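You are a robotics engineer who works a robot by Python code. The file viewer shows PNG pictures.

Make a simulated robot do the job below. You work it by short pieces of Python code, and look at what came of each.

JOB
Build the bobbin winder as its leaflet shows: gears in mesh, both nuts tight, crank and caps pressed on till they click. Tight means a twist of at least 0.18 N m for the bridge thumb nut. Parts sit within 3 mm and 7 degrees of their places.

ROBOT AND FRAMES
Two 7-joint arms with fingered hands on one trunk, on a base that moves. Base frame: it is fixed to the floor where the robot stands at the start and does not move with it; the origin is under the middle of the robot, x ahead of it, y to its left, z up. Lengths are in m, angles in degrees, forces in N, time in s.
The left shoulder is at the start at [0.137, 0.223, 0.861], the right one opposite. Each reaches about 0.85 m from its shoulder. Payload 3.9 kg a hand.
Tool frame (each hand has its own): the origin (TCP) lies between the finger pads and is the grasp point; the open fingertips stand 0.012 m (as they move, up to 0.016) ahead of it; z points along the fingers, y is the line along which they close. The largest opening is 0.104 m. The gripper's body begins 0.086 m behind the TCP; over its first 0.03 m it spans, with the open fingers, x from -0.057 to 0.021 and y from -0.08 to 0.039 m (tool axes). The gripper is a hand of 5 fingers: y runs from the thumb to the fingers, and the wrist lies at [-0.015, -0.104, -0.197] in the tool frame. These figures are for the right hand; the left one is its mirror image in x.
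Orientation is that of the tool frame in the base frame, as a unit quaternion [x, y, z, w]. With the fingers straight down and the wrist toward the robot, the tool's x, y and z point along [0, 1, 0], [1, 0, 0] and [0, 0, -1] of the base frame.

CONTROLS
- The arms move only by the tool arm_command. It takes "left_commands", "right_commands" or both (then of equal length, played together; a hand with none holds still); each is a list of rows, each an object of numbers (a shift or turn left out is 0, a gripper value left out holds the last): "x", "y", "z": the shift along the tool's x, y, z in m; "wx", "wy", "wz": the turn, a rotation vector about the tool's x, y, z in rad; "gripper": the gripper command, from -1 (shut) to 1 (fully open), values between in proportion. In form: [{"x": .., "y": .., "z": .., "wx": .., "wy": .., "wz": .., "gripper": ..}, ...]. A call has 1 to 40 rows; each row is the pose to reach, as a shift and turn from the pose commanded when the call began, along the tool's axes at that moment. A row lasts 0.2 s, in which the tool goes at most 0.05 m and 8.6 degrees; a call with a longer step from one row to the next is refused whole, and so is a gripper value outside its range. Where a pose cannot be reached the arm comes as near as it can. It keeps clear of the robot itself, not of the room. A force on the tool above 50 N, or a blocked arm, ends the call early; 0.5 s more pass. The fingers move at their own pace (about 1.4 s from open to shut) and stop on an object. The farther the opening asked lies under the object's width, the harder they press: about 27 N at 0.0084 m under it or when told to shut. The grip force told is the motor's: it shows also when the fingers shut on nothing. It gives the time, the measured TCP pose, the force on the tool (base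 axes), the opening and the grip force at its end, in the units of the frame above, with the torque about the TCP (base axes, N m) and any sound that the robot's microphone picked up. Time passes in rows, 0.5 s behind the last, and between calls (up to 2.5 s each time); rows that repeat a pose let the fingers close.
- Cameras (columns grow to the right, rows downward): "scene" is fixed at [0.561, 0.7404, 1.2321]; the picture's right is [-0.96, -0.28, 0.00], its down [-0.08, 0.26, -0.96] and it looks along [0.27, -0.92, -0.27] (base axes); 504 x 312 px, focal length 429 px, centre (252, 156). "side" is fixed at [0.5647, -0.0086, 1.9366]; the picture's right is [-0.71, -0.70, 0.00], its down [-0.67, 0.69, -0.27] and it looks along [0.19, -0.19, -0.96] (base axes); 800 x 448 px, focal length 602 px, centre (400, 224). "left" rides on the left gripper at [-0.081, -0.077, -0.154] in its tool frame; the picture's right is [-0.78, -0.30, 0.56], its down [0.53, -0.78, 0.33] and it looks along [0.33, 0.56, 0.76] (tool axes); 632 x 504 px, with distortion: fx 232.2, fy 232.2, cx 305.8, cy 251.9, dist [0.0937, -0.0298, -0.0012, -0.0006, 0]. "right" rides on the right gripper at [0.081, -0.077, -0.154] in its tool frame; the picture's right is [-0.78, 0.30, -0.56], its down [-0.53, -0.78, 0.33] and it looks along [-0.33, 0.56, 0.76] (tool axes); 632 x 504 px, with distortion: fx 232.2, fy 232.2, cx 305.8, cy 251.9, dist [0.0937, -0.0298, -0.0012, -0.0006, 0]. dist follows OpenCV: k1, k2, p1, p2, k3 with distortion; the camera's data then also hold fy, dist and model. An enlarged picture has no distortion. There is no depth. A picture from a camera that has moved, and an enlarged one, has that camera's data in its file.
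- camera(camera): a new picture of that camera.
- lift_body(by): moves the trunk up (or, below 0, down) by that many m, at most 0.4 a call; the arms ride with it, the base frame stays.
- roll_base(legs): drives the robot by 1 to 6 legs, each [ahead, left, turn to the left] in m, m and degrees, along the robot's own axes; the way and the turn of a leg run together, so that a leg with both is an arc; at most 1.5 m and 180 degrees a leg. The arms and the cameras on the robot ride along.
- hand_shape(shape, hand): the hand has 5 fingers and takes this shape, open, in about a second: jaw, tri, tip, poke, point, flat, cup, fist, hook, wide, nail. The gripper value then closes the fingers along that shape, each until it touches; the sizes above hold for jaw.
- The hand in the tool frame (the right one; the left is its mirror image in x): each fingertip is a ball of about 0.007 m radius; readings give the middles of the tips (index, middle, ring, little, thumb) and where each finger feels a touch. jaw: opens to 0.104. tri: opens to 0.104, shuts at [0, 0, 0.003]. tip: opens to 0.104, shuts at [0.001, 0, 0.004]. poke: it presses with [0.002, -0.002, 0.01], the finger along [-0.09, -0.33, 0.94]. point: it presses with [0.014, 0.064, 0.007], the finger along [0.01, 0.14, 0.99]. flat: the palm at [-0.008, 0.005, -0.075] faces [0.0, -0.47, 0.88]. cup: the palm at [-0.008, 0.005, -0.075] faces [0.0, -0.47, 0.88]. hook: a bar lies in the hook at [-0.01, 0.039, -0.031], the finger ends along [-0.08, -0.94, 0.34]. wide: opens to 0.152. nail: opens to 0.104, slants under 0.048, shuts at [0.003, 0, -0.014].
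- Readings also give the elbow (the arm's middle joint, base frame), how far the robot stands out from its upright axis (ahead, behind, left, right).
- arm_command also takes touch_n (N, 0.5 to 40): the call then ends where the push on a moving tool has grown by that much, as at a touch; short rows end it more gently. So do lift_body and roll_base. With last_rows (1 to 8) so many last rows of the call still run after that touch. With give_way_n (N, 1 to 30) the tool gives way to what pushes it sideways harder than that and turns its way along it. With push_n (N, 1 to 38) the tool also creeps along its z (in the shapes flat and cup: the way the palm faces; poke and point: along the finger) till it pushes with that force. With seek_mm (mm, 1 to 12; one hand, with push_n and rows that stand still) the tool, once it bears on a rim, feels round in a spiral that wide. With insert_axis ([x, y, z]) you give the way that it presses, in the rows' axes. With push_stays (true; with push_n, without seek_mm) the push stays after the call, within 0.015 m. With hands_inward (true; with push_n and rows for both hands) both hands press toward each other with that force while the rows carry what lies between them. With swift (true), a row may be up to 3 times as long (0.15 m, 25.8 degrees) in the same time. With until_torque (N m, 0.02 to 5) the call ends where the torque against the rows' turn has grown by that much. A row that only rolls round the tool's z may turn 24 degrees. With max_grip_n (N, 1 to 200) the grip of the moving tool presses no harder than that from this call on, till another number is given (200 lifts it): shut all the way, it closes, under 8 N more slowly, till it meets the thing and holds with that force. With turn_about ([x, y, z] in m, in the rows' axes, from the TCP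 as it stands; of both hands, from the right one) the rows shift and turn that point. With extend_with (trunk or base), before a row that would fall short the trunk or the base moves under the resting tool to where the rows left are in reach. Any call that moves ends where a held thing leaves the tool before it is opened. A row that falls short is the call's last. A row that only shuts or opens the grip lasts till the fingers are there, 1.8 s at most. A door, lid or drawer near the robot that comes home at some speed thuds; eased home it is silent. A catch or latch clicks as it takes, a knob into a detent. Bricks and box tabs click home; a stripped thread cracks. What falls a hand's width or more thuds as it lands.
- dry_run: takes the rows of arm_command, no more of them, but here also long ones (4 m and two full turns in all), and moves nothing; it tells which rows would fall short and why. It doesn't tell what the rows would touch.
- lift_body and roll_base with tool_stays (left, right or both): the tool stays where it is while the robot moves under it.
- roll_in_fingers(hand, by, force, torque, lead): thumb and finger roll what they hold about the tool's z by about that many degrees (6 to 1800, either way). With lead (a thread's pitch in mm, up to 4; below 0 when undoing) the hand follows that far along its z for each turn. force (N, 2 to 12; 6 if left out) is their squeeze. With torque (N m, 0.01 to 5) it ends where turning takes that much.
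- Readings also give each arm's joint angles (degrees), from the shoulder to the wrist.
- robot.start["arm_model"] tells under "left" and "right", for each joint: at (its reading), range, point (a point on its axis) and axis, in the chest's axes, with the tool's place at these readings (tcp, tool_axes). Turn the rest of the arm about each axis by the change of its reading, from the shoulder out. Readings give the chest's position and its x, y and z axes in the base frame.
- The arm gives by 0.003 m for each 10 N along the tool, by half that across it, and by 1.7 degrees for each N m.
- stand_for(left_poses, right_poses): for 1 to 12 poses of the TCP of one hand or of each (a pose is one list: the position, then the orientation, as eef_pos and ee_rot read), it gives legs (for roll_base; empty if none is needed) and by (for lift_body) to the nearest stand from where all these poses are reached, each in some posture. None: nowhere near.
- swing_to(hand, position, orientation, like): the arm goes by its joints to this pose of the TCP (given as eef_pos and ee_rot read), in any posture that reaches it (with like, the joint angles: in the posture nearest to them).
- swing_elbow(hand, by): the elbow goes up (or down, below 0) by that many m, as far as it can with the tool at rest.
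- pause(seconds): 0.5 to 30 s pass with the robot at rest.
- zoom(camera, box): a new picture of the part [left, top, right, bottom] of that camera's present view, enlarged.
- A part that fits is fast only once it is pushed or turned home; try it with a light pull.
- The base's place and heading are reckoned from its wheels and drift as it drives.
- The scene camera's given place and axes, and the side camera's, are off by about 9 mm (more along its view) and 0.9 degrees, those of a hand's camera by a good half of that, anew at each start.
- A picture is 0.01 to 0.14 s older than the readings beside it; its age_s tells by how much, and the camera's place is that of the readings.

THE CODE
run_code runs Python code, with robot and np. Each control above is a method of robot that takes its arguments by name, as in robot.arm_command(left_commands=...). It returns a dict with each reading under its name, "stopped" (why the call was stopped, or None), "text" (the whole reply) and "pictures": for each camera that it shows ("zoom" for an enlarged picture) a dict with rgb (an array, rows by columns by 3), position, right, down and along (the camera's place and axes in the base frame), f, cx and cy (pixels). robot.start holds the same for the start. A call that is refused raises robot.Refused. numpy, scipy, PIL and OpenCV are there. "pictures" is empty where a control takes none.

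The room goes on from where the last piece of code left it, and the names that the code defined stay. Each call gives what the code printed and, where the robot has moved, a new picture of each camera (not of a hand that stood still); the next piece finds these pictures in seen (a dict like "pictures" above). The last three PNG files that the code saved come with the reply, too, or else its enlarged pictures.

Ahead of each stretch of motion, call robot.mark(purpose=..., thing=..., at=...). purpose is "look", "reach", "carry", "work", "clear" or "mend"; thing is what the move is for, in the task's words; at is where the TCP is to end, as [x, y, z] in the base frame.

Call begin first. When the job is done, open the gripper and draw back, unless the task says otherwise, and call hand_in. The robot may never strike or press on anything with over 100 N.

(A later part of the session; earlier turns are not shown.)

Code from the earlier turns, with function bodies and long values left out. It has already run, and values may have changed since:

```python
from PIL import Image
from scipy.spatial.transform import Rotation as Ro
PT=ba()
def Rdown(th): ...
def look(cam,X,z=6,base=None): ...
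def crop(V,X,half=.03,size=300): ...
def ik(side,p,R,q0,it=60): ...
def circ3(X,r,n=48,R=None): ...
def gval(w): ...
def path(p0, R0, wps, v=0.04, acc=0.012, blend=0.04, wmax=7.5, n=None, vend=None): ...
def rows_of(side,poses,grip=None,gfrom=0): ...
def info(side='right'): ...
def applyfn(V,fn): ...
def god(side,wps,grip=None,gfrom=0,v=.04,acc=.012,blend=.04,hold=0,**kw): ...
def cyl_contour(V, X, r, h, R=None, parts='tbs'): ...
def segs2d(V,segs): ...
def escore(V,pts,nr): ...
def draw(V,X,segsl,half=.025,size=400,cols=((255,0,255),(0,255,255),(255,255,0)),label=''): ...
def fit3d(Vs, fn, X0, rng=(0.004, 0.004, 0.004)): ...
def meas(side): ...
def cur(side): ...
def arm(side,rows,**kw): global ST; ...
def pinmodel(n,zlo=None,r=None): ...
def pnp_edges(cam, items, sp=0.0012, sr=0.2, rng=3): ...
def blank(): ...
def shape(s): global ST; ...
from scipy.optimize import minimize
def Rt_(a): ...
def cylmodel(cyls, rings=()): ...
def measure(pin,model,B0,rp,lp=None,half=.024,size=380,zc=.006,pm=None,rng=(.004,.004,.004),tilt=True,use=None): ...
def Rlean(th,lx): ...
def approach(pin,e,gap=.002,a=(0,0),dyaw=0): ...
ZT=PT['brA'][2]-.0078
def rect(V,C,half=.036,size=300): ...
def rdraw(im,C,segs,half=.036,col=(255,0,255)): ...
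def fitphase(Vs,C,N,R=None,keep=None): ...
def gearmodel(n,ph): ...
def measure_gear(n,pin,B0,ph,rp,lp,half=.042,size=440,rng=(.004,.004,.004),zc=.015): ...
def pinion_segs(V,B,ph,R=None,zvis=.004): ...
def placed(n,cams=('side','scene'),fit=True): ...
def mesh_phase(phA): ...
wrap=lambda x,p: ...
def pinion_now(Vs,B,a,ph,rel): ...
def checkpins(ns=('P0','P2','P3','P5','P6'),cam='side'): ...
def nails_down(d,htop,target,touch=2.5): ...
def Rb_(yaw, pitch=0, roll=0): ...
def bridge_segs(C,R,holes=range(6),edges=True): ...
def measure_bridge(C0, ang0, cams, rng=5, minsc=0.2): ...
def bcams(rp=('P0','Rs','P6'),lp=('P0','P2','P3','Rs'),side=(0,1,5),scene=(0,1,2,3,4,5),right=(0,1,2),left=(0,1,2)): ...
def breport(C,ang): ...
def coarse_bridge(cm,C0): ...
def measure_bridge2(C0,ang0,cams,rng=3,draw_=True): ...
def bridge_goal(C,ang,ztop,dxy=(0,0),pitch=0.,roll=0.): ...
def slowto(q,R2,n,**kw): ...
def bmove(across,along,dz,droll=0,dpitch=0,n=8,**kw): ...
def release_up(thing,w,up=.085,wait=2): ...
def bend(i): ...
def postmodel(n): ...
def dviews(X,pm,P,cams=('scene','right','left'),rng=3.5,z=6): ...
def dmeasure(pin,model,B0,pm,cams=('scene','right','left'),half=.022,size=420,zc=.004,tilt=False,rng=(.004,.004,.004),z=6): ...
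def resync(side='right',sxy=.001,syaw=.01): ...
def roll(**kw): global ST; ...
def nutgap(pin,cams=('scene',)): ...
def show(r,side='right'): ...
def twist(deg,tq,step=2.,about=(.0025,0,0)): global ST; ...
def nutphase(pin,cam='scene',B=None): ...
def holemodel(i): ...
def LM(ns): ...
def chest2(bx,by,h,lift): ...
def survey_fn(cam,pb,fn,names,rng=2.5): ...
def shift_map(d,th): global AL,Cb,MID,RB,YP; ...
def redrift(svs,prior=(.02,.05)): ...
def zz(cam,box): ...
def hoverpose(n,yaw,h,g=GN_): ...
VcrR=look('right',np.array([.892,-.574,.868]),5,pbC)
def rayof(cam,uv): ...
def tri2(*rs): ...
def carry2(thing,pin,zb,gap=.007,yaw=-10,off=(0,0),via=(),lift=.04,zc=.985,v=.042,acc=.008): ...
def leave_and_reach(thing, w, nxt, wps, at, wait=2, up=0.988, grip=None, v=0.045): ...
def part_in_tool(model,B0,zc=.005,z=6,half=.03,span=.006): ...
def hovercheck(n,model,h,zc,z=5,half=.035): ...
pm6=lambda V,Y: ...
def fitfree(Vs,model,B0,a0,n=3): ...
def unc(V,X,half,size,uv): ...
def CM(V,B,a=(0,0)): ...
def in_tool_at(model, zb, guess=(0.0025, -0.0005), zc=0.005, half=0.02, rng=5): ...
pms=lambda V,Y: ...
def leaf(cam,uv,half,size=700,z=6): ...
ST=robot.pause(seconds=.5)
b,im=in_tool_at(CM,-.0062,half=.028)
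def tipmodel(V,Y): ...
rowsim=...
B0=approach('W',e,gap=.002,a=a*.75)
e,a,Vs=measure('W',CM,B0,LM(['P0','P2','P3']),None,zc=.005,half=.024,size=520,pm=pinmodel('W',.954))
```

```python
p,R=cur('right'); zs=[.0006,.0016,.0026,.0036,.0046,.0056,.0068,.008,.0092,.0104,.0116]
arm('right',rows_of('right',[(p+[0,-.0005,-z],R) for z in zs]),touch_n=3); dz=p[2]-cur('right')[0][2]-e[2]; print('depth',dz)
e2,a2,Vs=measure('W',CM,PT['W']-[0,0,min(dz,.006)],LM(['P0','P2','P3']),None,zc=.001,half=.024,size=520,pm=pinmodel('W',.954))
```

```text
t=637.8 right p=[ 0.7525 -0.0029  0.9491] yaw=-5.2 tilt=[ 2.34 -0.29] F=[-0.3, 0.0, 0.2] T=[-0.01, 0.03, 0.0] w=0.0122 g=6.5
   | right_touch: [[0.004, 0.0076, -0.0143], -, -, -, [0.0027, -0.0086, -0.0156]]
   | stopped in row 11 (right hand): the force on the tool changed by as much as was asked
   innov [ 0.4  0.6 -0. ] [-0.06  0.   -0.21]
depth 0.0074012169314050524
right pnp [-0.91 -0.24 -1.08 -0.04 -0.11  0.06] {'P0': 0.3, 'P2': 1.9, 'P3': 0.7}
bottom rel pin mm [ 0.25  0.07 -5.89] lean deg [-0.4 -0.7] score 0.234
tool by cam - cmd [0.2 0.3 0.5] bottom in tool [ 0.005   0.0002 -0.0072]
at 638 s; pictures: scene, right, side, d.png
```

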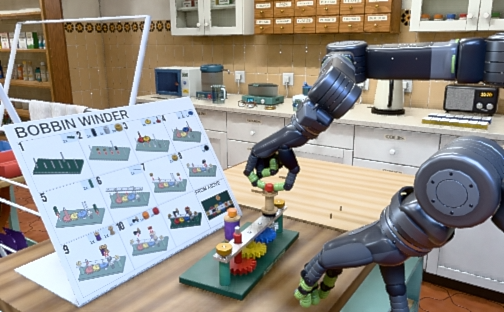

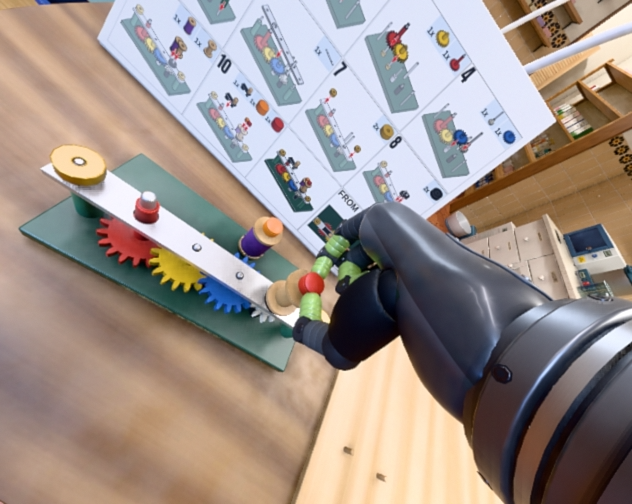

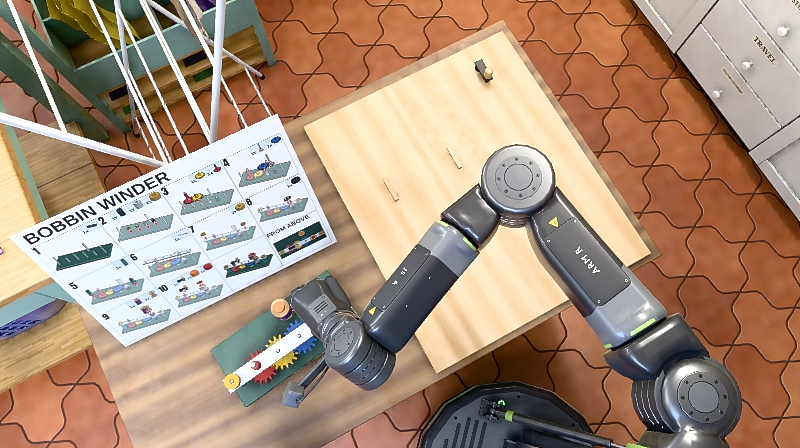

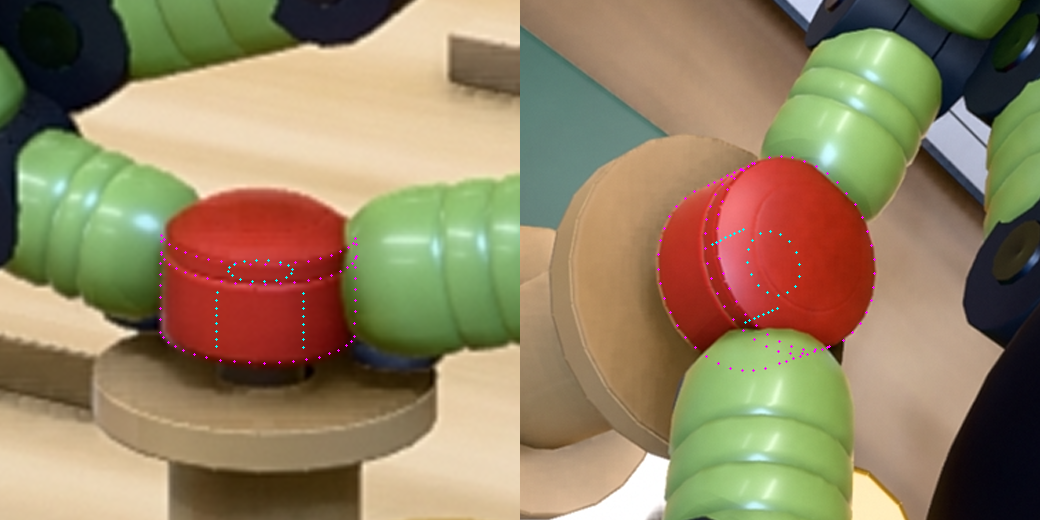

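```python
resync(); p0_=cur('right')[0]; robot.mark(purpose='work',thing='red cap',at=[float(p0_[0]),float(p0_[1]),float(p0_[2]-.002)])
arm('right',[dict(gripper=-1)]*7,push_n=12,max_grip_n=22); print('went',p0_[2]-cur('right')[0][2],ST['right_fingertips'])
e2,a2,Vs=measure('W',CM,PT['W']-[0,0,.0068],LM(['P0','P2','P3']),None,zc=.001,half=.024,size=520,pm=pinmodel('W',.954))
```

```text
t=639.3 right p=[ 0.7526 -0.0029  0.9449] yaw=-5.3 tilt=[ 2.36 -0.29] F=[-0.6, -2.8, 11.7] T=[0.08, 0.07, -0.02] w=0.0098 g=21.9
   | right_mean force: [-0.58, -1.16, 8.97]
   | right_touch: [[0.0056, 0.0067, -0.016], -, -, -, [0.003, -0.0087, -0.0147]]
   innov [ 0.1 -0.9 -4.3] [ 0.18 -0.25 -0.03]
went 0.004249196538941624 [[0.0037, 0.0098, -0.0153], [-0.008, -0.0019, -0.0587], [-0.0244, -0.0039, -0.066], [-0.038, -0.0055, -0.0708], [0.0019, -0.0122, -0.0169]]
right pnp [-1.    0.17 -1.16 -0.01 -0.14 -0.01] {'P0': 0.1, 'P2': 0.2, 'P3': 0.2}
bottom rel pin mm [ 0.29  2.91 -5.95] lean deg [ 1.8 -0.4] score 0.247
tool by cam - cmd [0.5 0.8 0.7] bottom in tool [ 0.0075 -0.0003 -0.0111]
at 639 s; pictures: scene, right, side, d.png
```

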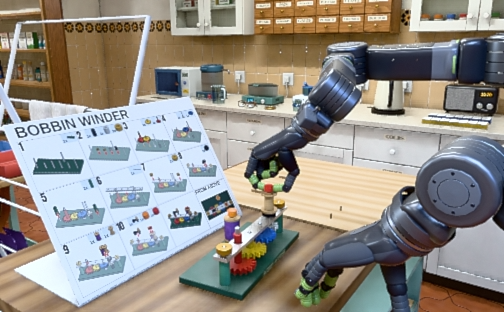

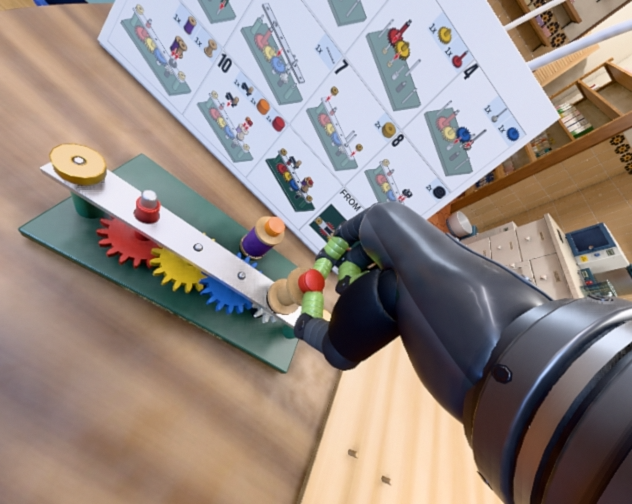

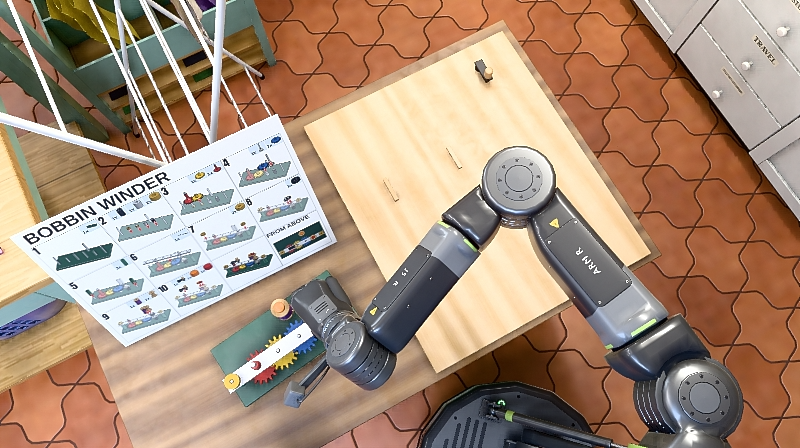

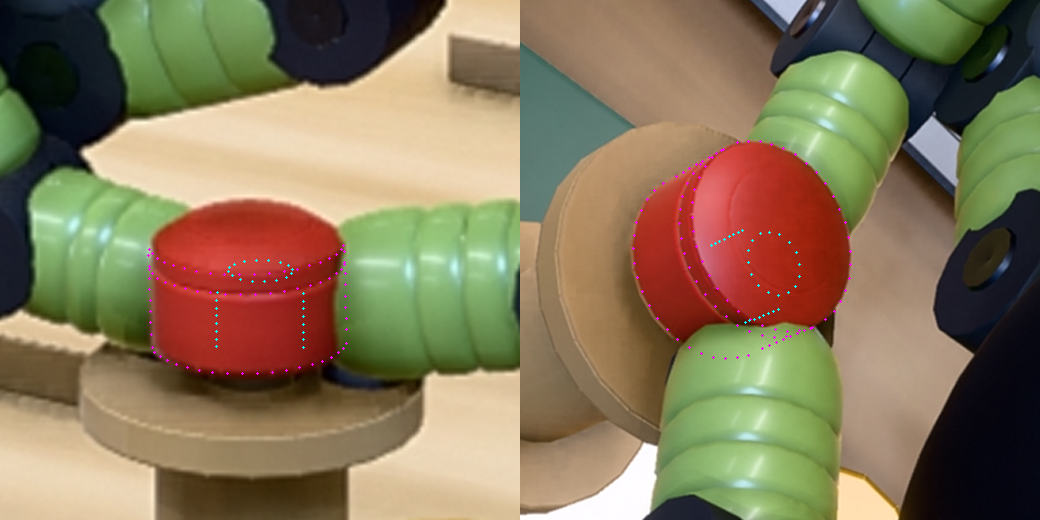

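```python
g=gval(.026)
arm('right',[dict(z=-.005),dict(z=-.006,gripper=g),dict(z=-.009,gripper=g),dict(z=-.012,gripper=g)]); resync(); info()
e2,a2,Vs=measure('W',CM,PT['W']+[0,.001,-.006],LM(['P0','P2','P3']),None,zc=.001,half=.024,size=520,pm=pinmodel('W',.954))
```

```text
t=641.4 right p=[ 0.7523 -0.003   0.9541] yaw=-5.4 tilt=[ 2.35 -0.3 ] F=[0.2, -0.9, 0.4] T=[-0.03, -0.03, 0.0] w=0.0282 g=0.1
   innov [ 0.8 -0.5 -5.4] [-0.14  0.11 -0.1 ]
tips [[0.0021, 0.021, -0.0141], [-0.0079, -0.0044, -0.0472], [-0.0246, -0.0071, -0.0561], [-0.0361, -0.0082, -0.0626], [0.002, -0.0214, -0.0148]] 
q [89.7, 43.2, -95.6, 109.3, 47.8, -92.0, 101.9] elbow [0.6457, -0.3075, 1.178] chest [0.182, -0.07, 1.191]
right pnp [ 1.03  0.6  -0.54 -0.13  0.04  0.18] {'P0': 0.2, 'P2': 0.2, 'P3': 0.4}
bottom rel pin mm [ 0.44  0.02 -6.03] lean deg [ 0.4 -2.2] score 0.271
tool by cam - cmd [-0.7  0.7 -0.6] bottom in tool [ 0.005   0.001  -0.0058]
at 641 s; pictures: scene, right, side, d.png
```

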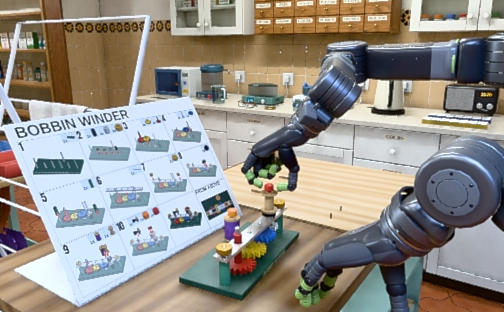

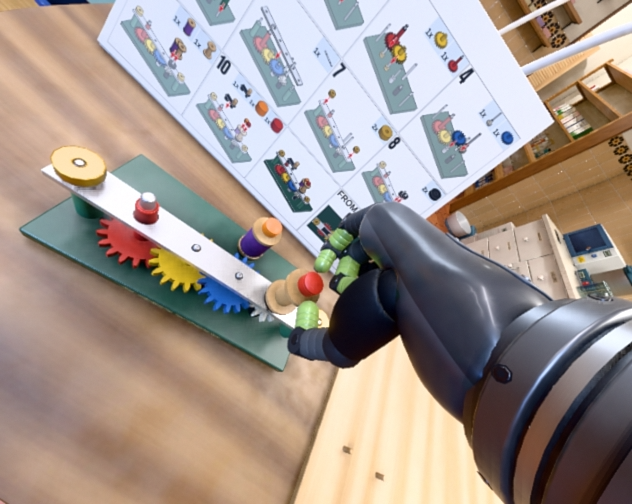

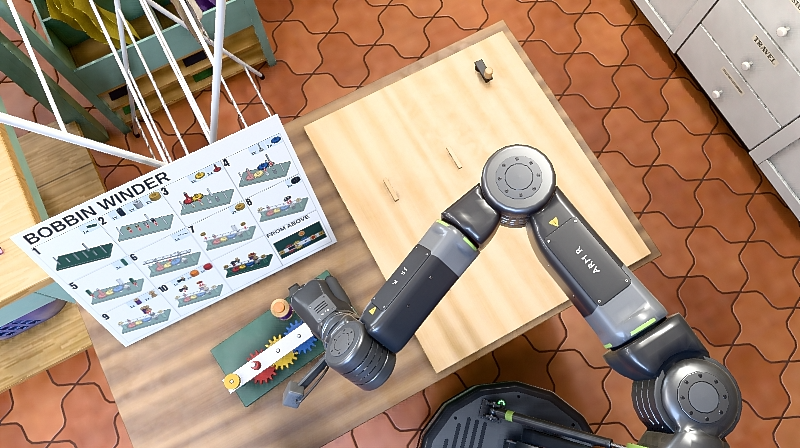

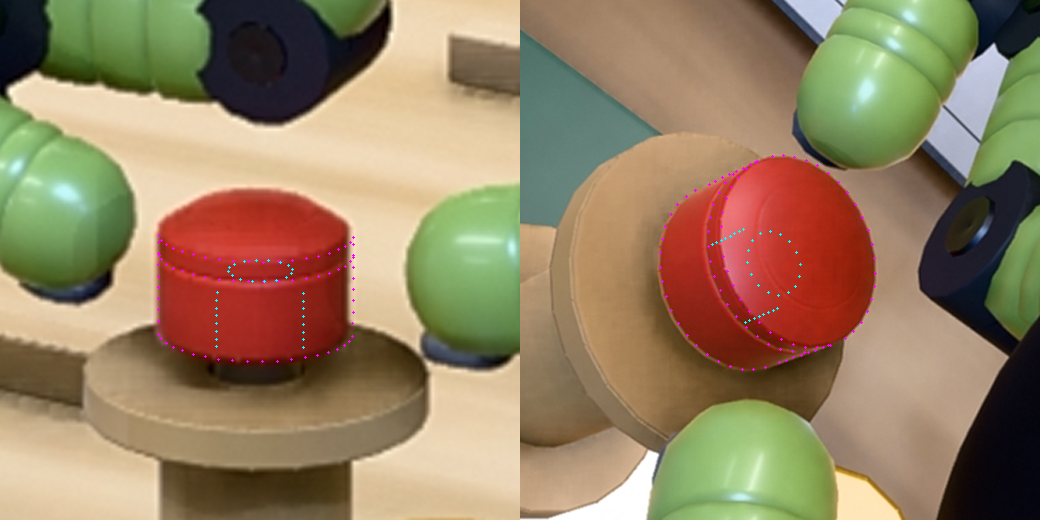

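```python
arm('right',[dict(x=.0012,y=.0008,z=-.0015),dict(x=.0019,y=.0012,z=-.0026)])
e2,a2,Vs=measure('W',CM,PT['W']+e2,LM(['P0','P2','P3']),None,zc=.001,half=.024,size=520,pm=pinmodel('W',.954))
```

```text
t=642.2 right p=[ 0.754  -0.002   0.9536] yaw=-5.4 tilt=[ 2.34 -0.31] F=[-0.4, -0.3, 0.3] T=[0.0, 0.0, 0.02] w=0.0273 g=0.0
   innov [ 0.2 -1.7 -0.9] [-0.13  0.09  0.15]
right pnp [ 0.22  1.37 -1.71 -0.06 -0.07 -0.06] {'P0': 0.2, 'P2': 0.3, 'P3': 0.1}
bottom rel pin mm [ 0.87 -0.28 -5.83] lean deg [ 0.6 -1.6] score 0.287
tool by cam - cmd [-0.6  0.8  0.4] bottom in tool [ 0.0033  0.     -0.0028]
at 642 s; pictures: scene, side, d.png
```

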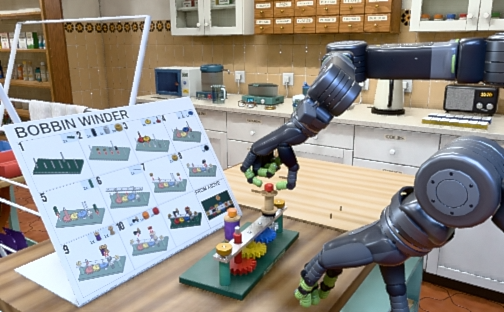

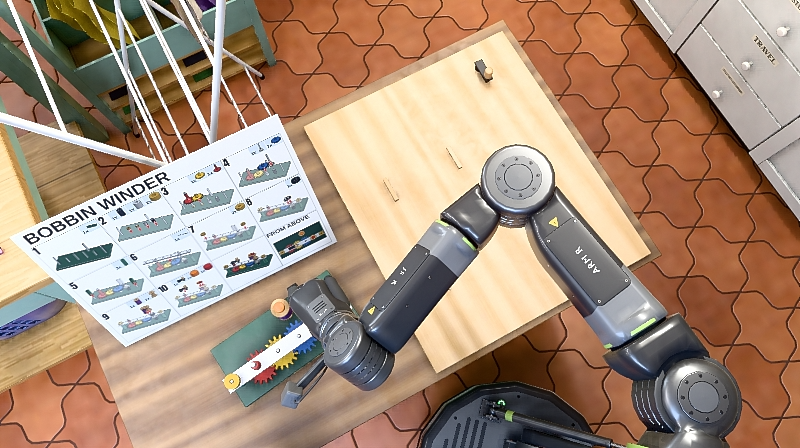

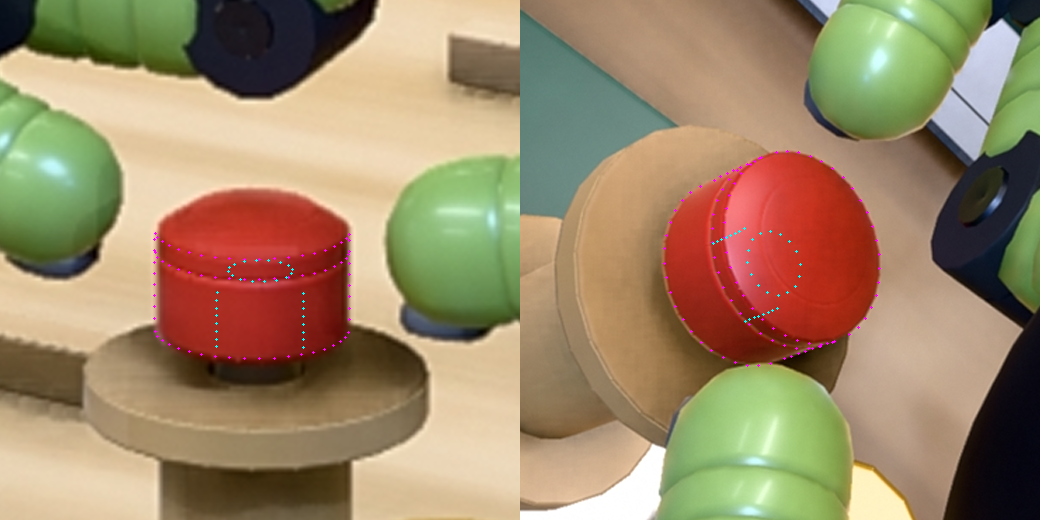

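```python
arm('right',[dict(gripper=-1)]*2,max_grip_n=18); print(ST['right_fingertips'])
p0_=cur('right')[0]
arm('right',[dict()]*6,push_n=12,insert_axis=[float(v) for v in cur('right')[1].T@np.array([0,0,-1.])]); print('went',p0_[2]-cur('right')[0][2],ST['right_fingertips'])
e2,a2,Vs=measure('W',CM,PT['W']-[0,0,.0068],LM(['P0','P2','P3']),None,zc=.001,half=.024,size=520,pm=pinmodel('W',.954))
```

```text
t=643.6 right p=[ 0.7537 -0.0024  0.9538] yaw=-5.4 tilt=[ 2.33 -0.32] F=[0.3, 0.4, 1.9] T=[-0.02, 0.01, -0.03] w=0.0118 g=17.7
   | right_mean force: [0.02, -0.16, 0.28]
   | right_touch: [[0.0052, 0.008, -0.0099], -, -, -, [0.0045, -0.0101, -0.0109]]
   innov [-1.1 -1.6  0.6] [-0.12  0.09 -0.  ]
[[0.0028, 0.0117, -0.0143], [-0.008, -0.005, -0.0508], [-0.024, -0.0068, -0.0583], [-0.0355, -0.0079, -0.0656], [0.0032, -0.0156, -0.0151]]
t=645.0 right p=[ 0.7536 -0.0026  0.9514] yaw=-5.3 tilt=[ 2.35 -0.3 ] F=[-0.8, -1.4, 12.0] T=[0.12, 0.05, 0.03] w=0.0114 g=17.6
   | right_mean force: [-0.66, -0.62, 8.73]
   | right_touch: [[0.0045, 0.0079, -0.0099], -, -, -, [0.0057, -0.0099, -0.01]]
   | heard: snap
   innov [-0.2 -0.8 -2.4] [ 0.35 -0.26  0.17]
went 0.0023988989849906828 [[0.0028, 0.0131, -0.0136], [-0.0084, -0.0022, -0.0596], [-0.0252, -0.0053, -0.0651], [-0.0365, -0.0055, -0.0704], [0.0027, -0.0151, -0.0159]]
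right pnp [-0.49  0.44 -1.26 -0.04 -0.07 -0.1 ] {'P0': 0.1, 'P2': 1.1, 'P3': 0.8}
bottom rel pin mm [ 0.85  1.54 -7.14] lean deg [ 0.7 -0.4] score 0.217
tool by cam - cmd [-0.4  1.7  1.2] bottom in tool [ 0.0048  0.     -0.0029]
at 645 s; pictures: scene, right, side, d.png
```

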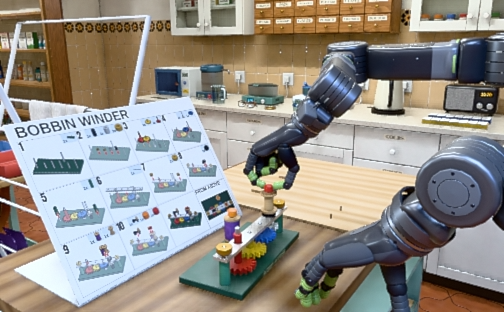

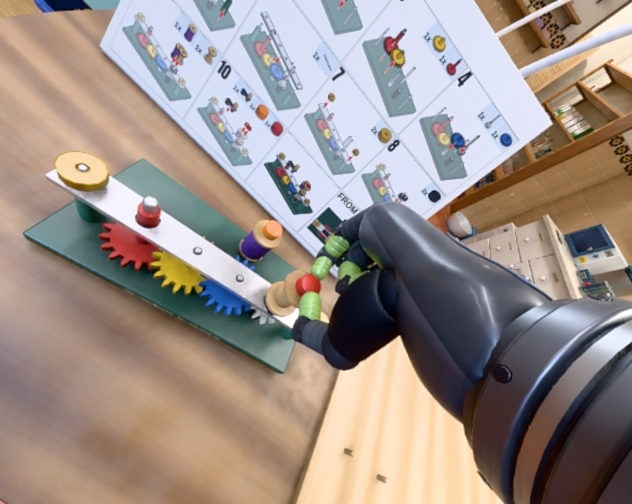

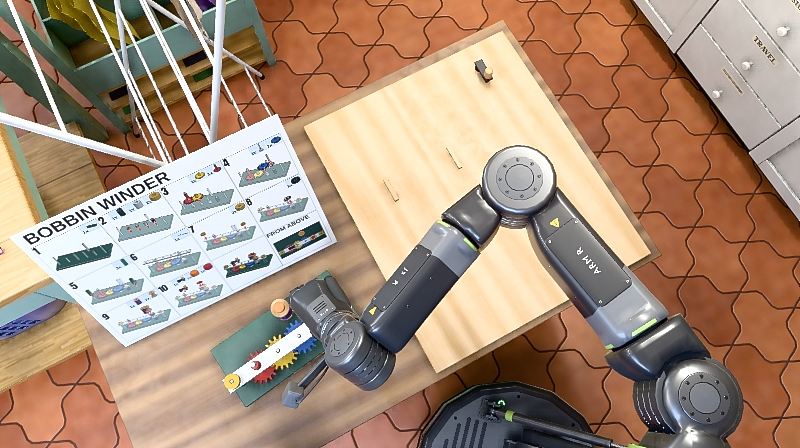

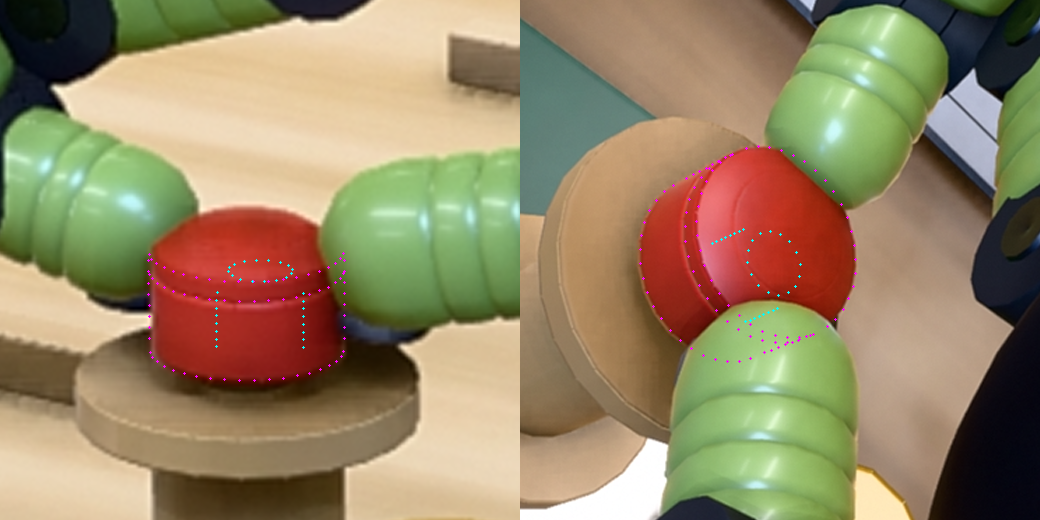

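```python
FL=cylmodel([(.016,-.004,0,'tb')])
def capgap(pin,B0,zf,cams=('scene','right')):
    Vs=[look('scene',PT[pin])]
    if 'right' in cams:
        pb,fn=pnp_edges('right',LM(['P0','P2','P3'])); V=look('right',PT[pin],6,pb); applyfn(V,fn); Vs.append(V)
    if 'side' in cams: Vs.append(look('side',PT[pin]))
    Bc,sc=fit3d(Vs,CM,B0,(.003,.003,.004)); Bf,sc2=fit3d(Vs,FL,np.r_[Bc[:2],zf],(.0015,.0015,.004))
    print('cap',((Bc-PT[pin])*1000).round(1),'flange top',((Bf-PT[pin])*1000).round(1),'gap',round((Bc[2]-Bf[2])*1000,1))
    return np.hstack([draw(V,PT[pin]-[0,0,.004],[CM(V,Bc),FL(V,Bf)],.024,420) for V in Vs])
i0=capgap('W',PT['W']+e2,.953)
p,R=cur('right')
arm('right',rows_of('right',[(p+[0,0,z],R) for z in (.003,.006,.0078,.0088,.0088)]),touch_n=None) if False else arm('right',rows_of('right',[(p+[0,0,z],R) for z in (.003,.006,.0078,.0088,.0088)]))
resync(); i1=capgap('W',PT['W']+e2+[0,0,.002],.954)
Image.fromarray(np.vstack([i0,i1])).save('d.png')
```

```text
right pnp [-0.28  0.61 -1.26  0.   -0.1  -0.09] {'P0': 0.2, 'P2': 0.3, 'P3': 0.1}
cap [ 1.   1.2 -7.2] flange top [ 1.1  1.5 -9.8] gap 2.6
t=646.2 right p=[ 0.7537 -0.0025  0.9576] yaw=-5.3 tilt=[ 2.34 -0.3 ] F=[-0.8, 0.4, -0.2] T=[0.02, 0.03, -0.03] w=0.0107 g=18.0
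   | right_touch: [[0.0048, 0.0075, -0.0103], -, -, -, [0.0051, -0.0096, -0.01]]
   innov [ 0.6  0.2 -5.3] [-0.05  0.17 -0.04]
right pnp [ 0.2   0.76 -0.55 -0.13 -0.03  0.14] {'P0': 0.1, 'P2': 0.3, 'P3': 0.4}
cap [ 0.7  1.7 -5.4] flange top [ 0.7  1.7 -8.2] gap 2.7
at 646 s; pictures: scene, side, d.png
```

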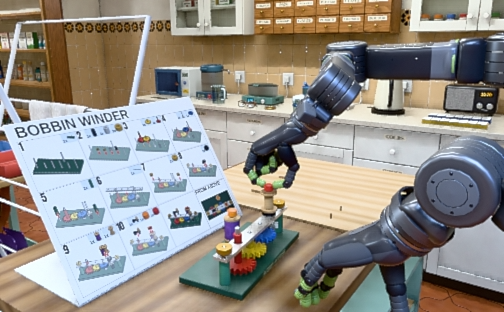

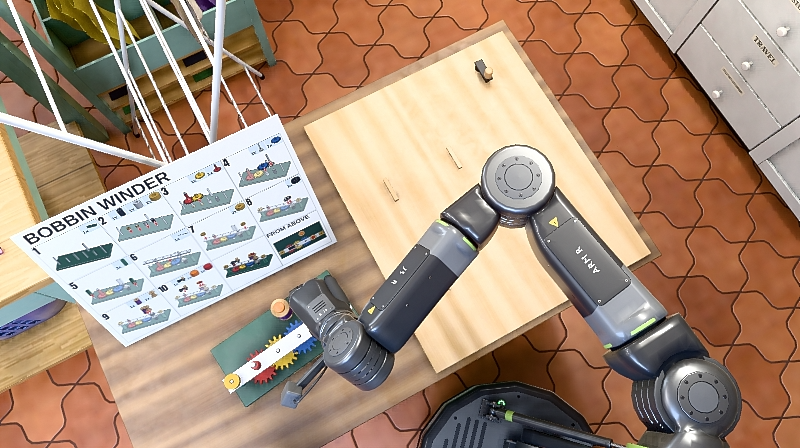

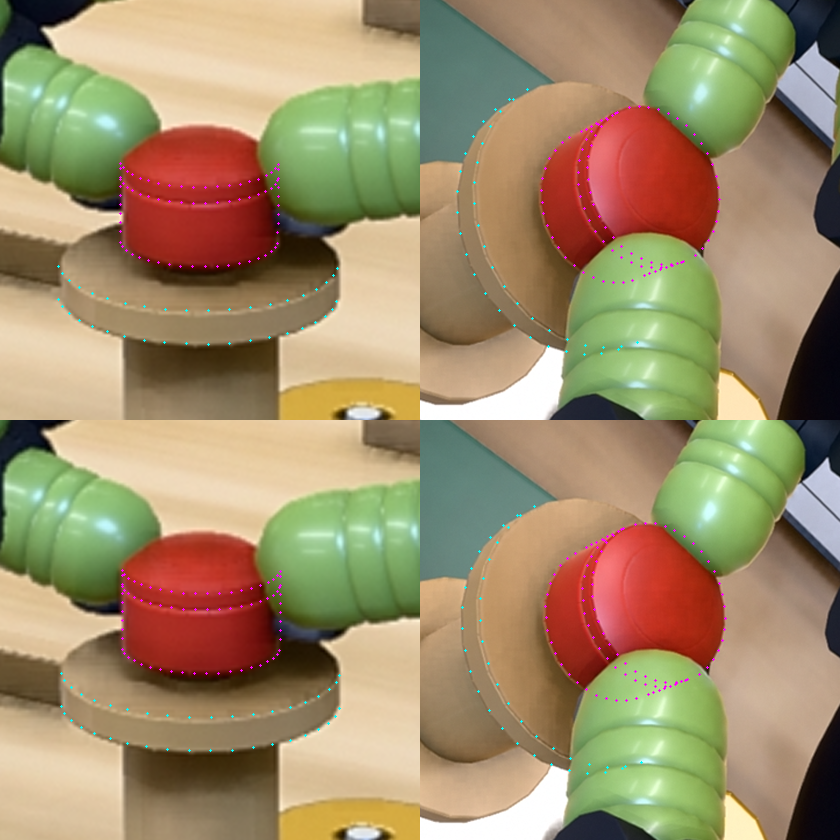

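```python
p,R=cur('right'); robot.mark(purpose='clear',thing='red cap',at=[float(p[0]),float(p[1]),.995])
rows=rows_of('right',[(p+[0,-.0005,z],R) for z in (-.0015,-.003)])+rows_of('right',[(p+[0,-.0005,z],R) for z in (-.003,.003,.014,.028,.038)],.028)
arm('right',rows); resync()
i0=capgap('W',PT['W']-[0,0,.007],.953,cams=('scene','right'))
Image.fromarray(i0).save('a.png')
X=np.array([.892,-.574,.868]); Vcs=[look('scene',X),look('side',X)]
Image.fromarray(np.hstack([crop(V,X,.04,640)[0] for V in Vcs])).save('d.png')
for yaw in (-111,-103,-95):
    poses=[list(map(float,np.r_[[.904,-.579,z],Ro.from_matrix(Rdown(yaw)).as_quat()])) for z in (.864,.90)]+[list(map(float,np.r_[[.772,.125,z],Ro.from_matrix(Rdown(-10)).as_quat()])) for z in (.935,.96)]
    r=robot.stand_for(right_poses=poses); print(yaw,r['text'][:300])
```

```text
t=648.7 right p=[ 0.7536 -0.0029  0.9924] yaw=-5.3 tilt=[ 2.33 -0.31] F=[-0.4, 0.4, 0.3] T=[0.0, 0.02, 0.01] w=0.0289 g=0.0
   innov [-1.1  0.1 -1. ] [-0.13  0.08 -0.01]
right pnp [-0.95  0.78 -1.37 -0.11 -0.16  0.04] {'P0': 0.2, 'P2': 0.7, 'P3': 0.7}
cap [ 0.5 -0.5 -6.7] flange top [ 0.6 -0.4 -9.8] gap 3.1
-111 legs: [[0.0, -0.075, 0.0]]
by: -0.2
-103 legs: [[0.0, -0.075, 0.0], [0.0, 0.0, 15.0]]
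by: -0.1
-95 legs: [[0.0, -0.075, 0.0], [0.0, 0.0, 15.0]]
by: -0.1
at 649 s; pictures: scene, right, side, a.png, d.png
```

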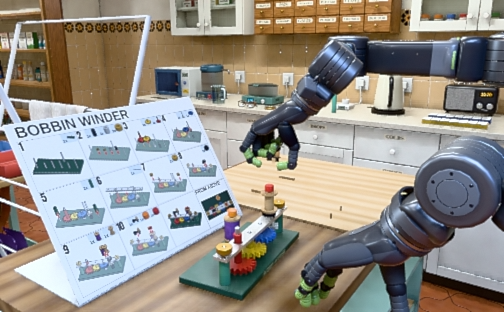

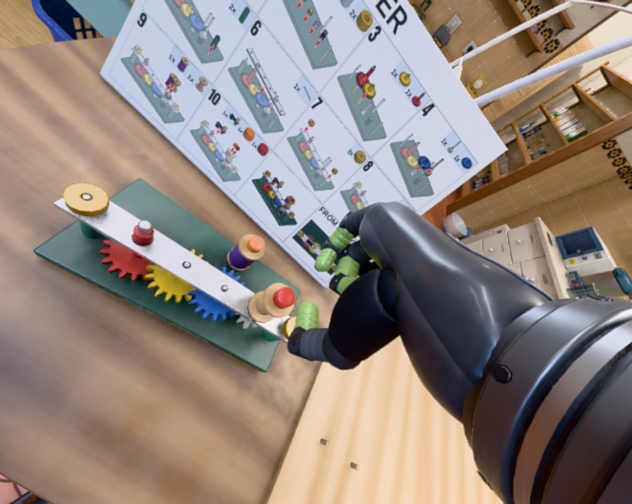

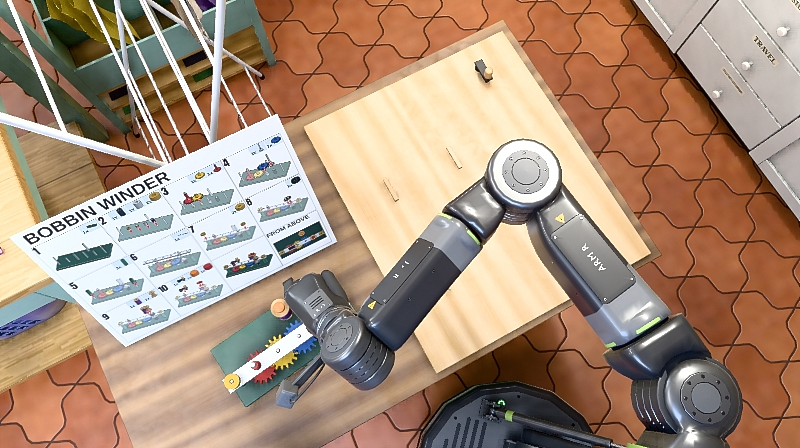

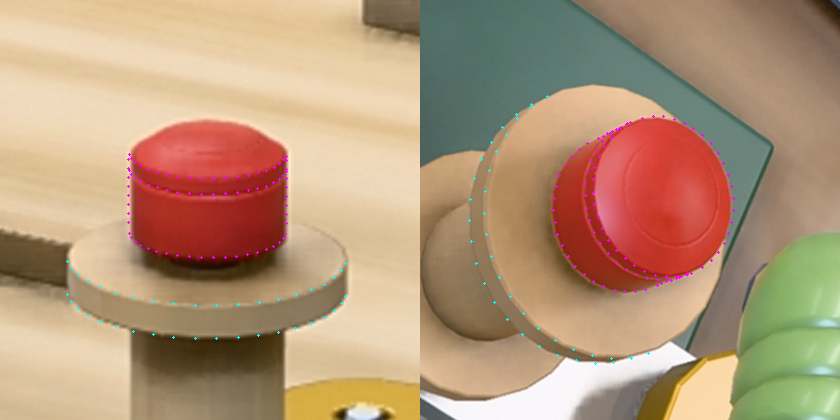

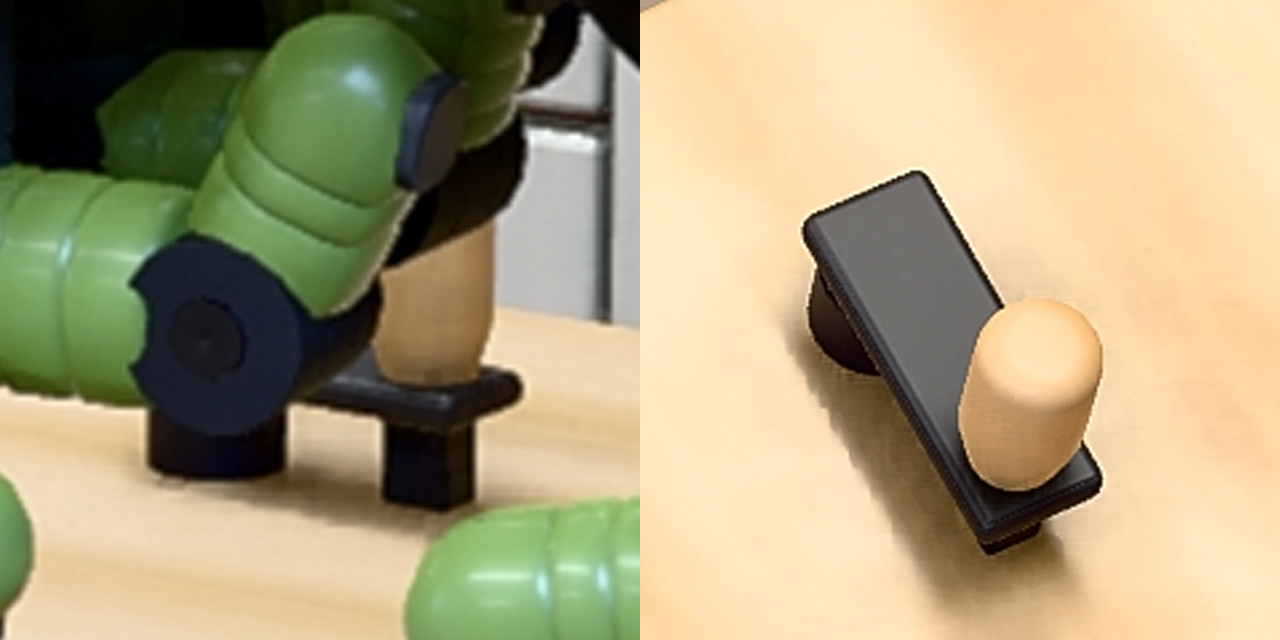

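```python
CP=dict(rh=.009,hh=.011,t=.004,w=.009,l0=.009,l1=.039,dk=.031,rk=.0075,hk=.041)
def crankmodel(az,P=None,parts='hpk'):
    P=CP if P is None else P
    def f(V,B,a=(0,0)):
        R=Rt_(a)@Ro.from_euler('z',az,degrees=True).as_matrix(); S=[]; zt=P['hh']+P['t']; o=R.T@(V.o-B)
        if 'h' in parts: S+=cyl_contour(V,B+R[:,2]*P['hh']*.45,P['rh'],P['hh']*.45,R,'b' if o[2]>.8*np.linalg.norm(o) else 'bs')
        if 'p' in parts:
            ln=lambda p,q,n=10: B+np.linspace(p,q,n)@R.T
            for s in (1,-1):
                vis=o[1]*s>0; S.append(ln([-P['l0']+.002,s*P['w'],P['hh'] if vis else zt],[P['l1']-.002 if vis else .016,s*P['w'],P['hh'] if vis else zt],14))
            for x,s in ((-P['l0'],-1),(P['l1'],1)):
                vis=o[0]*s>0
                if vis or s<0: S.append(ln([x,-P['w']+.002,P['hh'] if vis else zt],[x,P['w']-.002,P['hh'] if vis else zt],8))
        if 'k' in parts: S+=cyl_contour(V,B+R@np.array([P['dk'],0,P['hk']-.003]),P['rk'],.017,R,'sk')
        return S
    return f
Vs=[Vcs[1],VcrR]; keys=['hh','t','w','l0','l1','dk','rk','hk']
def unpack(x):
    P=dict(CP); 
    for i,k in enumerate(keys): P[k]=CP[k]+x[3+i]*1e-3
    return np.array([.9068+x[0]*1e-3,-.5798+x[1]*1e-3,ZT]),159+x[2],P
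def cost(x):
    B,az,P=unpack(x); m=crankmodel(az,P); return -sum(escore(V,*segs2d(V,m(V,B))) for V in Vs)/len(Vs)+2e-3*(x[3:]**2).sum()
best=None; rs=np.random.RandomState(1)
for k in range(8):
    x0=np.zeros(11) if best is None else best.x+rs.randn(11)*.6
    s=minimize(cost,x0,method='Nelder-Mead',options=dict(initial_simplex=x0+np.vstack([np.zeros(11),np.eye(11)]),maxfev=700,xatol=.03,fatol=1e-5))
    if best is None or s.fun<best.fun: best=s
Bk,azk,Pk=unpack(best.x); print(Bk,azk,{k:round(v,4) for k,v in Pk.items()},best.fun)
m=crankmodel(azk,Pk); Image.fromarray(np.hstack([draw(V,X,[m(V,Bk)],.04,500) for V in Vs+[Vcs[0]]])).save('d.png')
for yaw in (-111,-100,-90,-80,-70,-60):
    T=np.array([.904,-.579,.864]); ps=path(*cur('right'),[([.79,-.15,.995],Rdown(-15)),(T+[0,0,.08],Rdown(yaw)),(T,None)],.045,.012,.05)
    print(yaw,len(ps),robot.dry_run(right_commands=rows_of('right',ps))['text'].split('\n')[0][:420])
```

```text
[ 0.9066 -0.5784  0.847 ] 160.51142906769144 {'rh': 0.009, 'hh': np.float64(0.0127), 't': np.float64(0.0036), 'w': np.float64(0.0085), 'l0': np.float64(0.0083), 'l1': np.float64(0.0382), 'dk': np.float64(0.0306), 'rk': np.float64(0.0068), 'hk': np.float64(0.0409)} -0.23867672150860836
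-111 23 right hand would fall short: row 20, 21, 22, 23 (row 20: the arm is stretched; short by 0.036 m and 1.0 degrees; the last pose is in reach with the trunk moved by -0.1 m; with extend_with the robot looks for a place from which the rows are in reach)
-100 21 right hand would fall short: row 20, 21 (row 20: the arm is stretched; short by 0.019 m and 0.0 degrees; the last pose is in reach with the trunk moved by -0.05 m; with extend_with the robot looks for a place from which the rows are in reach)
-90 20 every row is in reach
-80 20 every row is in reach
-70 19 every row is in reach
-60 19 every row is in reach
at 649 s; pictures: scene, side, d.png
```

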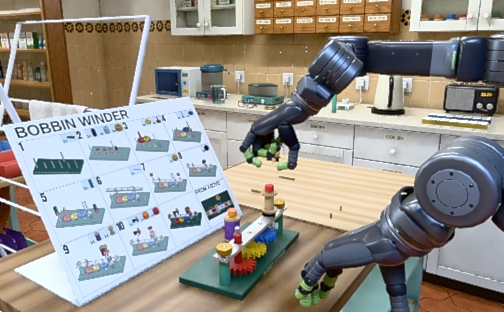

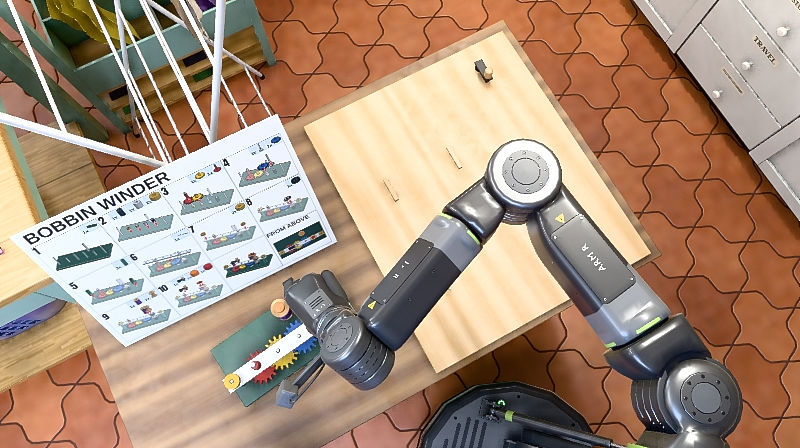

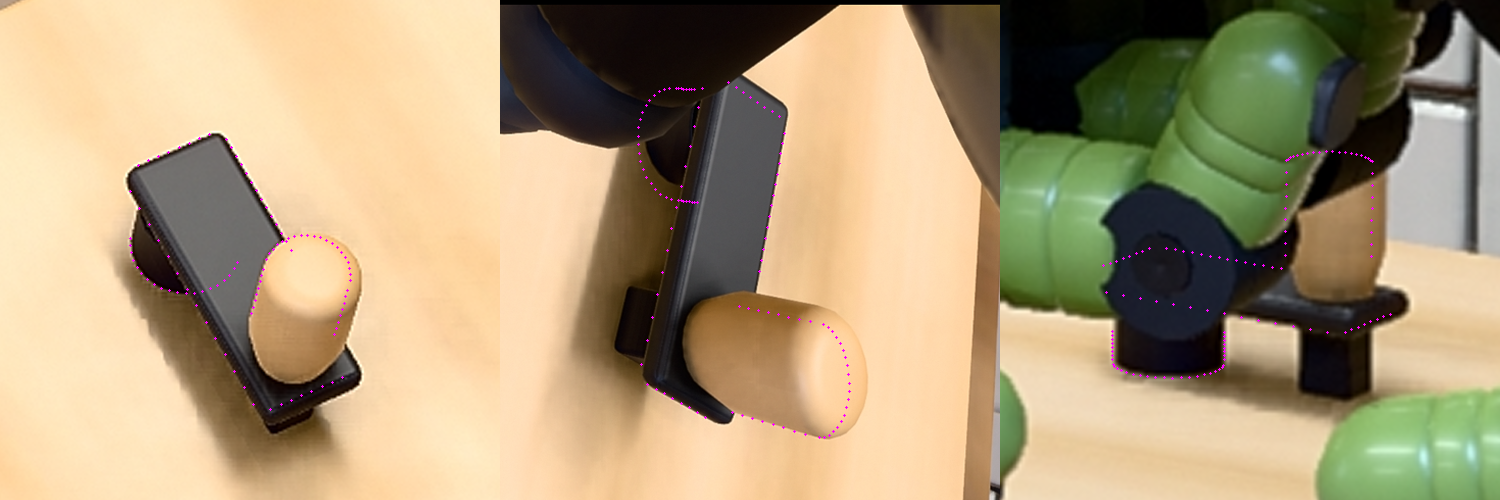

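```python
CP.update(hh=.012,t=.004,w=.009,l0=.009,l1=.0385,dk=.030,rk=.008,hk=.042); PT['crank']=np.array([.9066,-.5784,.863]); AZ=160.5
print(ST['right_joint angles'],ST['left_joint angles'],ST['chest position'])
for lift in (0,-.09,-.11,-.13):
    c=chest2(.201,-.0625,28.8,lift); print('lift',lift,c[0])
    for nm,side,p,yaw,q0 in (('here','right',[.7536,-.003,.992],-5,ST['right_joint angles']),('pick','right',[.904,-.578,.864],-109.5,[80,70,-100,40,90,-100,30]),('hover','right',[.904,-.578,.93],-109.5,[80,70,-100,40,90,-100,30]),
        ('Rs','right',[.772,.125,.94],-10,ST['right_joint angles']),('Rs hi','right',[.772,.125,.99],-10,ST['right_joint angles']),('left','left',[.5674,.2728,.9107],-29,ST['left_joint angles'])):
        q,err,P=ik(side,c[1].T@(np.array(p)-c[0]),c[1].T@Rdown(yaw),q0,120); print('  ',nm,q.round(0),round(err,4),'elbow',(c[0]+c[1]@P[3]).round(2))
```

```text
[92.7, 43.5, -91.8, 109.6, 51.5, -95.6, 98.8] [58.0, 42.2, -58.8, 102.1, 71.6, -64.6, -7.5] [0.1817, -0.0699, 1.1903]
lift 0 [ 0.1847 -0.0743  1.188 ]
   here [ 98.  43. -98. 108.  57. -91. 100.] 0.0 elbow [ 0.65 -0.31  1.21]
   pick [ 74.  56. -90.  17.  63. -83. 105.] 0.0188 elbow [ 0.62 -0.39  1.13]
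   hover [ 83.  50. -77.   3.  46. -86.  94.] 0.0105 elbow [ 0.63 -0.35  1.16]
   Rs [ 90.  18. -96.  79.  53. -90. 102.] 0.0 elbow [ 0.64 -0.17  1.17]
   Rs hi [ 97.  18. -99.  79.  60. -91. 101.] 0.0 elbow [ 0.64 -0.17  1.22]
   left [ 61.  44. -63. 102.  74. -62.  -7.] 0.0 elbow [0.2  0.43 1.07]
lift -0.09 [ 0.2199 -0.055   1.0884]
   here [ 125.   44. -101.  113.   73.  -96.   99.] 0.0 elbow [ 0.66 -0.31  1.19]
   pick [ 93.  67. -82.  33.  51. -97. 101.] 0.0 elbow [ 0.63 -0.42  1.07]
   hover [ 104.   67.  -85.   31.   46. -103.   96.] 0.0 elbow [ 0.63 -0.42  1.1 ]
   Rs [ 116.   21. -103.   89.   70.  -93.  106.] 0.0 elbow [ 0.67 -0.17  1.17]
   Rs hi [ 123.   20. -103.   87.   76.  -94.  102.] 0.0 elbow [ 0.66 -0.17  1.2 ]
   left [ 85.  49. -66. 113.  84. -68.   3.] 0.0 elbow [0.22 0.47 1.03]
lift -0.11 [ 0.2277 -0.0507  1.0662]
   here [ 130.   45. -100.  113.   76.  -98.   98.] 0.0 elbow [ 0.66 -0.31  1.17]
   pick [  99.   70.  -84.   37.   50. -100.  101.] 0.0 elbow [ 0.63 -0.43  1.06]
   hover [ 110.   68.  -85.   34.   44. -105.   95.] 0.0 elbow [ 0.63 -0.42  1.08]
   Rs [ 122.   21. -104.   91.   73.  -94.  106.] 0.0 elbow [ 0.67 -0.17  1.16]
   Rs hi [ 128.   20. -103.   88.   78.  -95.  102.] 0.0 elbow [ 0.66 -0.17  1.19]
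   left [ 90.  50. -66. 114.  86. -70.   5.] 0.0 elbow [0.23 0.48 1.02]
lift -0.13 [ 0.2355 -0.0464  1.0441]
   here [135.  45. -99. 113.  79. -99.  97.] 0.0 elbow [ 0.66 -0.31  1.16]
   pick [ 104.   72.  -84.   40.   49. -103.  100.] 0.0 elbow [ 0.62 -0.43  1.04]
   hover [ 115.   70.  -85.   36.   41. -108.   93.] 0.0 elbow [ 0.63 -0.42  1.06]
   Rs [ 127.   22. -104.   92.   76.  -95.  105.] 0.0 elbow [ 0.68 -0.17  1.16]
   Rs hi [ 132.   21. -103.   88.   81.  -97.  101.] 0.0 elbow [ 0.66 -0.17  1.18]
   left [ 96.  51. -67. 115.  89. -71.   6.] 0.0 elbow [0.24 0.49 1.01]
at 649 s; pictures: none, as the robot has not moved
```

```python
YK=AZ-270; GK=np.array([.002,.0005])
T=np.r_[PT['crank'][:2],.886]-Rdown(YK)@np.r_[GK,0]-np.array([.0005,.0012,0])
robot.mark(purpose='reach',thing='crank',at=[float(T[0]),float(T[1]),.864])
ST=robot.lift_body(by=-.10,tool_stays='both'); show(ST)
for s in ('right','left'): resync(s,.003,.02)
print(meas('right')[0],meas('left')[0],ST['right_joint angles'],ST['left_joint angles'],ST['chest position'])
if not ST['stopped']:
    shape('tri')
    god('right',[([.785,-.14,1.0],Rdown(-15)),(T+[-.004,.012,.075],Rdown(YK)),(T,None)],grip=.036,v=.045,blend=.045); info()
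    X=PT['crank']+[-.012,.004,0]; Vs=[look('scene',X),look('right',X,5),look('side',X)]
    m=crankmodel(AZ); Image.fromarray(np.hstack([draw(V,X,[m(V,PT['crank']-[0,0,.016])],.045,500) for V in Vs])).save('d.png')
```

```text
t=650.9 right p=[ 0.7532 -0.0029  0.9919] yaw=-5.4 tilt=[ 2.32 -0.31] F=[1.0, -0.4, 0.1] T=[-0.01, 0.0, -0.02] w=0.0289 g=0.0
[ 0.7531 -0.0026  0.9924] [0.5668 0.2726 0.9103] [107.5, 44.3, -84.1, 112.7, 62.4, -106.0, 94.8] [71.7, 43.7, -52.6, 110.3, 77.9, -76.7, 0.4] [0.2067, -0.0575, 1.0895]
shape tri None
t=657.4 right p=[ 0.9062 -0.5791  0.8867] yaw=-109.4 tilt=[-0.   -0.03] F=[0.3, -0.2, 0.2] T=[-0.01, 0.01, -0.02] w=0.0354 g=0.2
   innov [ 2.2 -1.6  1.1] [-0.32  0.17  0.16]
tips [[0.0092, 0.024, 0.0034], [-0.0091, 0.0251, 0.0036], [-0.025, -0.007, -0.055], [-0.0367, -0.0082, -0.0627], [-0.0001, -0.0258, 0.0028]] 
q [98.4, 62.1, -90.9, 22.2, 53.2, -95.4, 96.4] elbow [0.6339, -0.3962, 1.0798] chest [0.209, -0.0583, 1.0855]
at 657 s; pictures: scene, right, side, d.png
```

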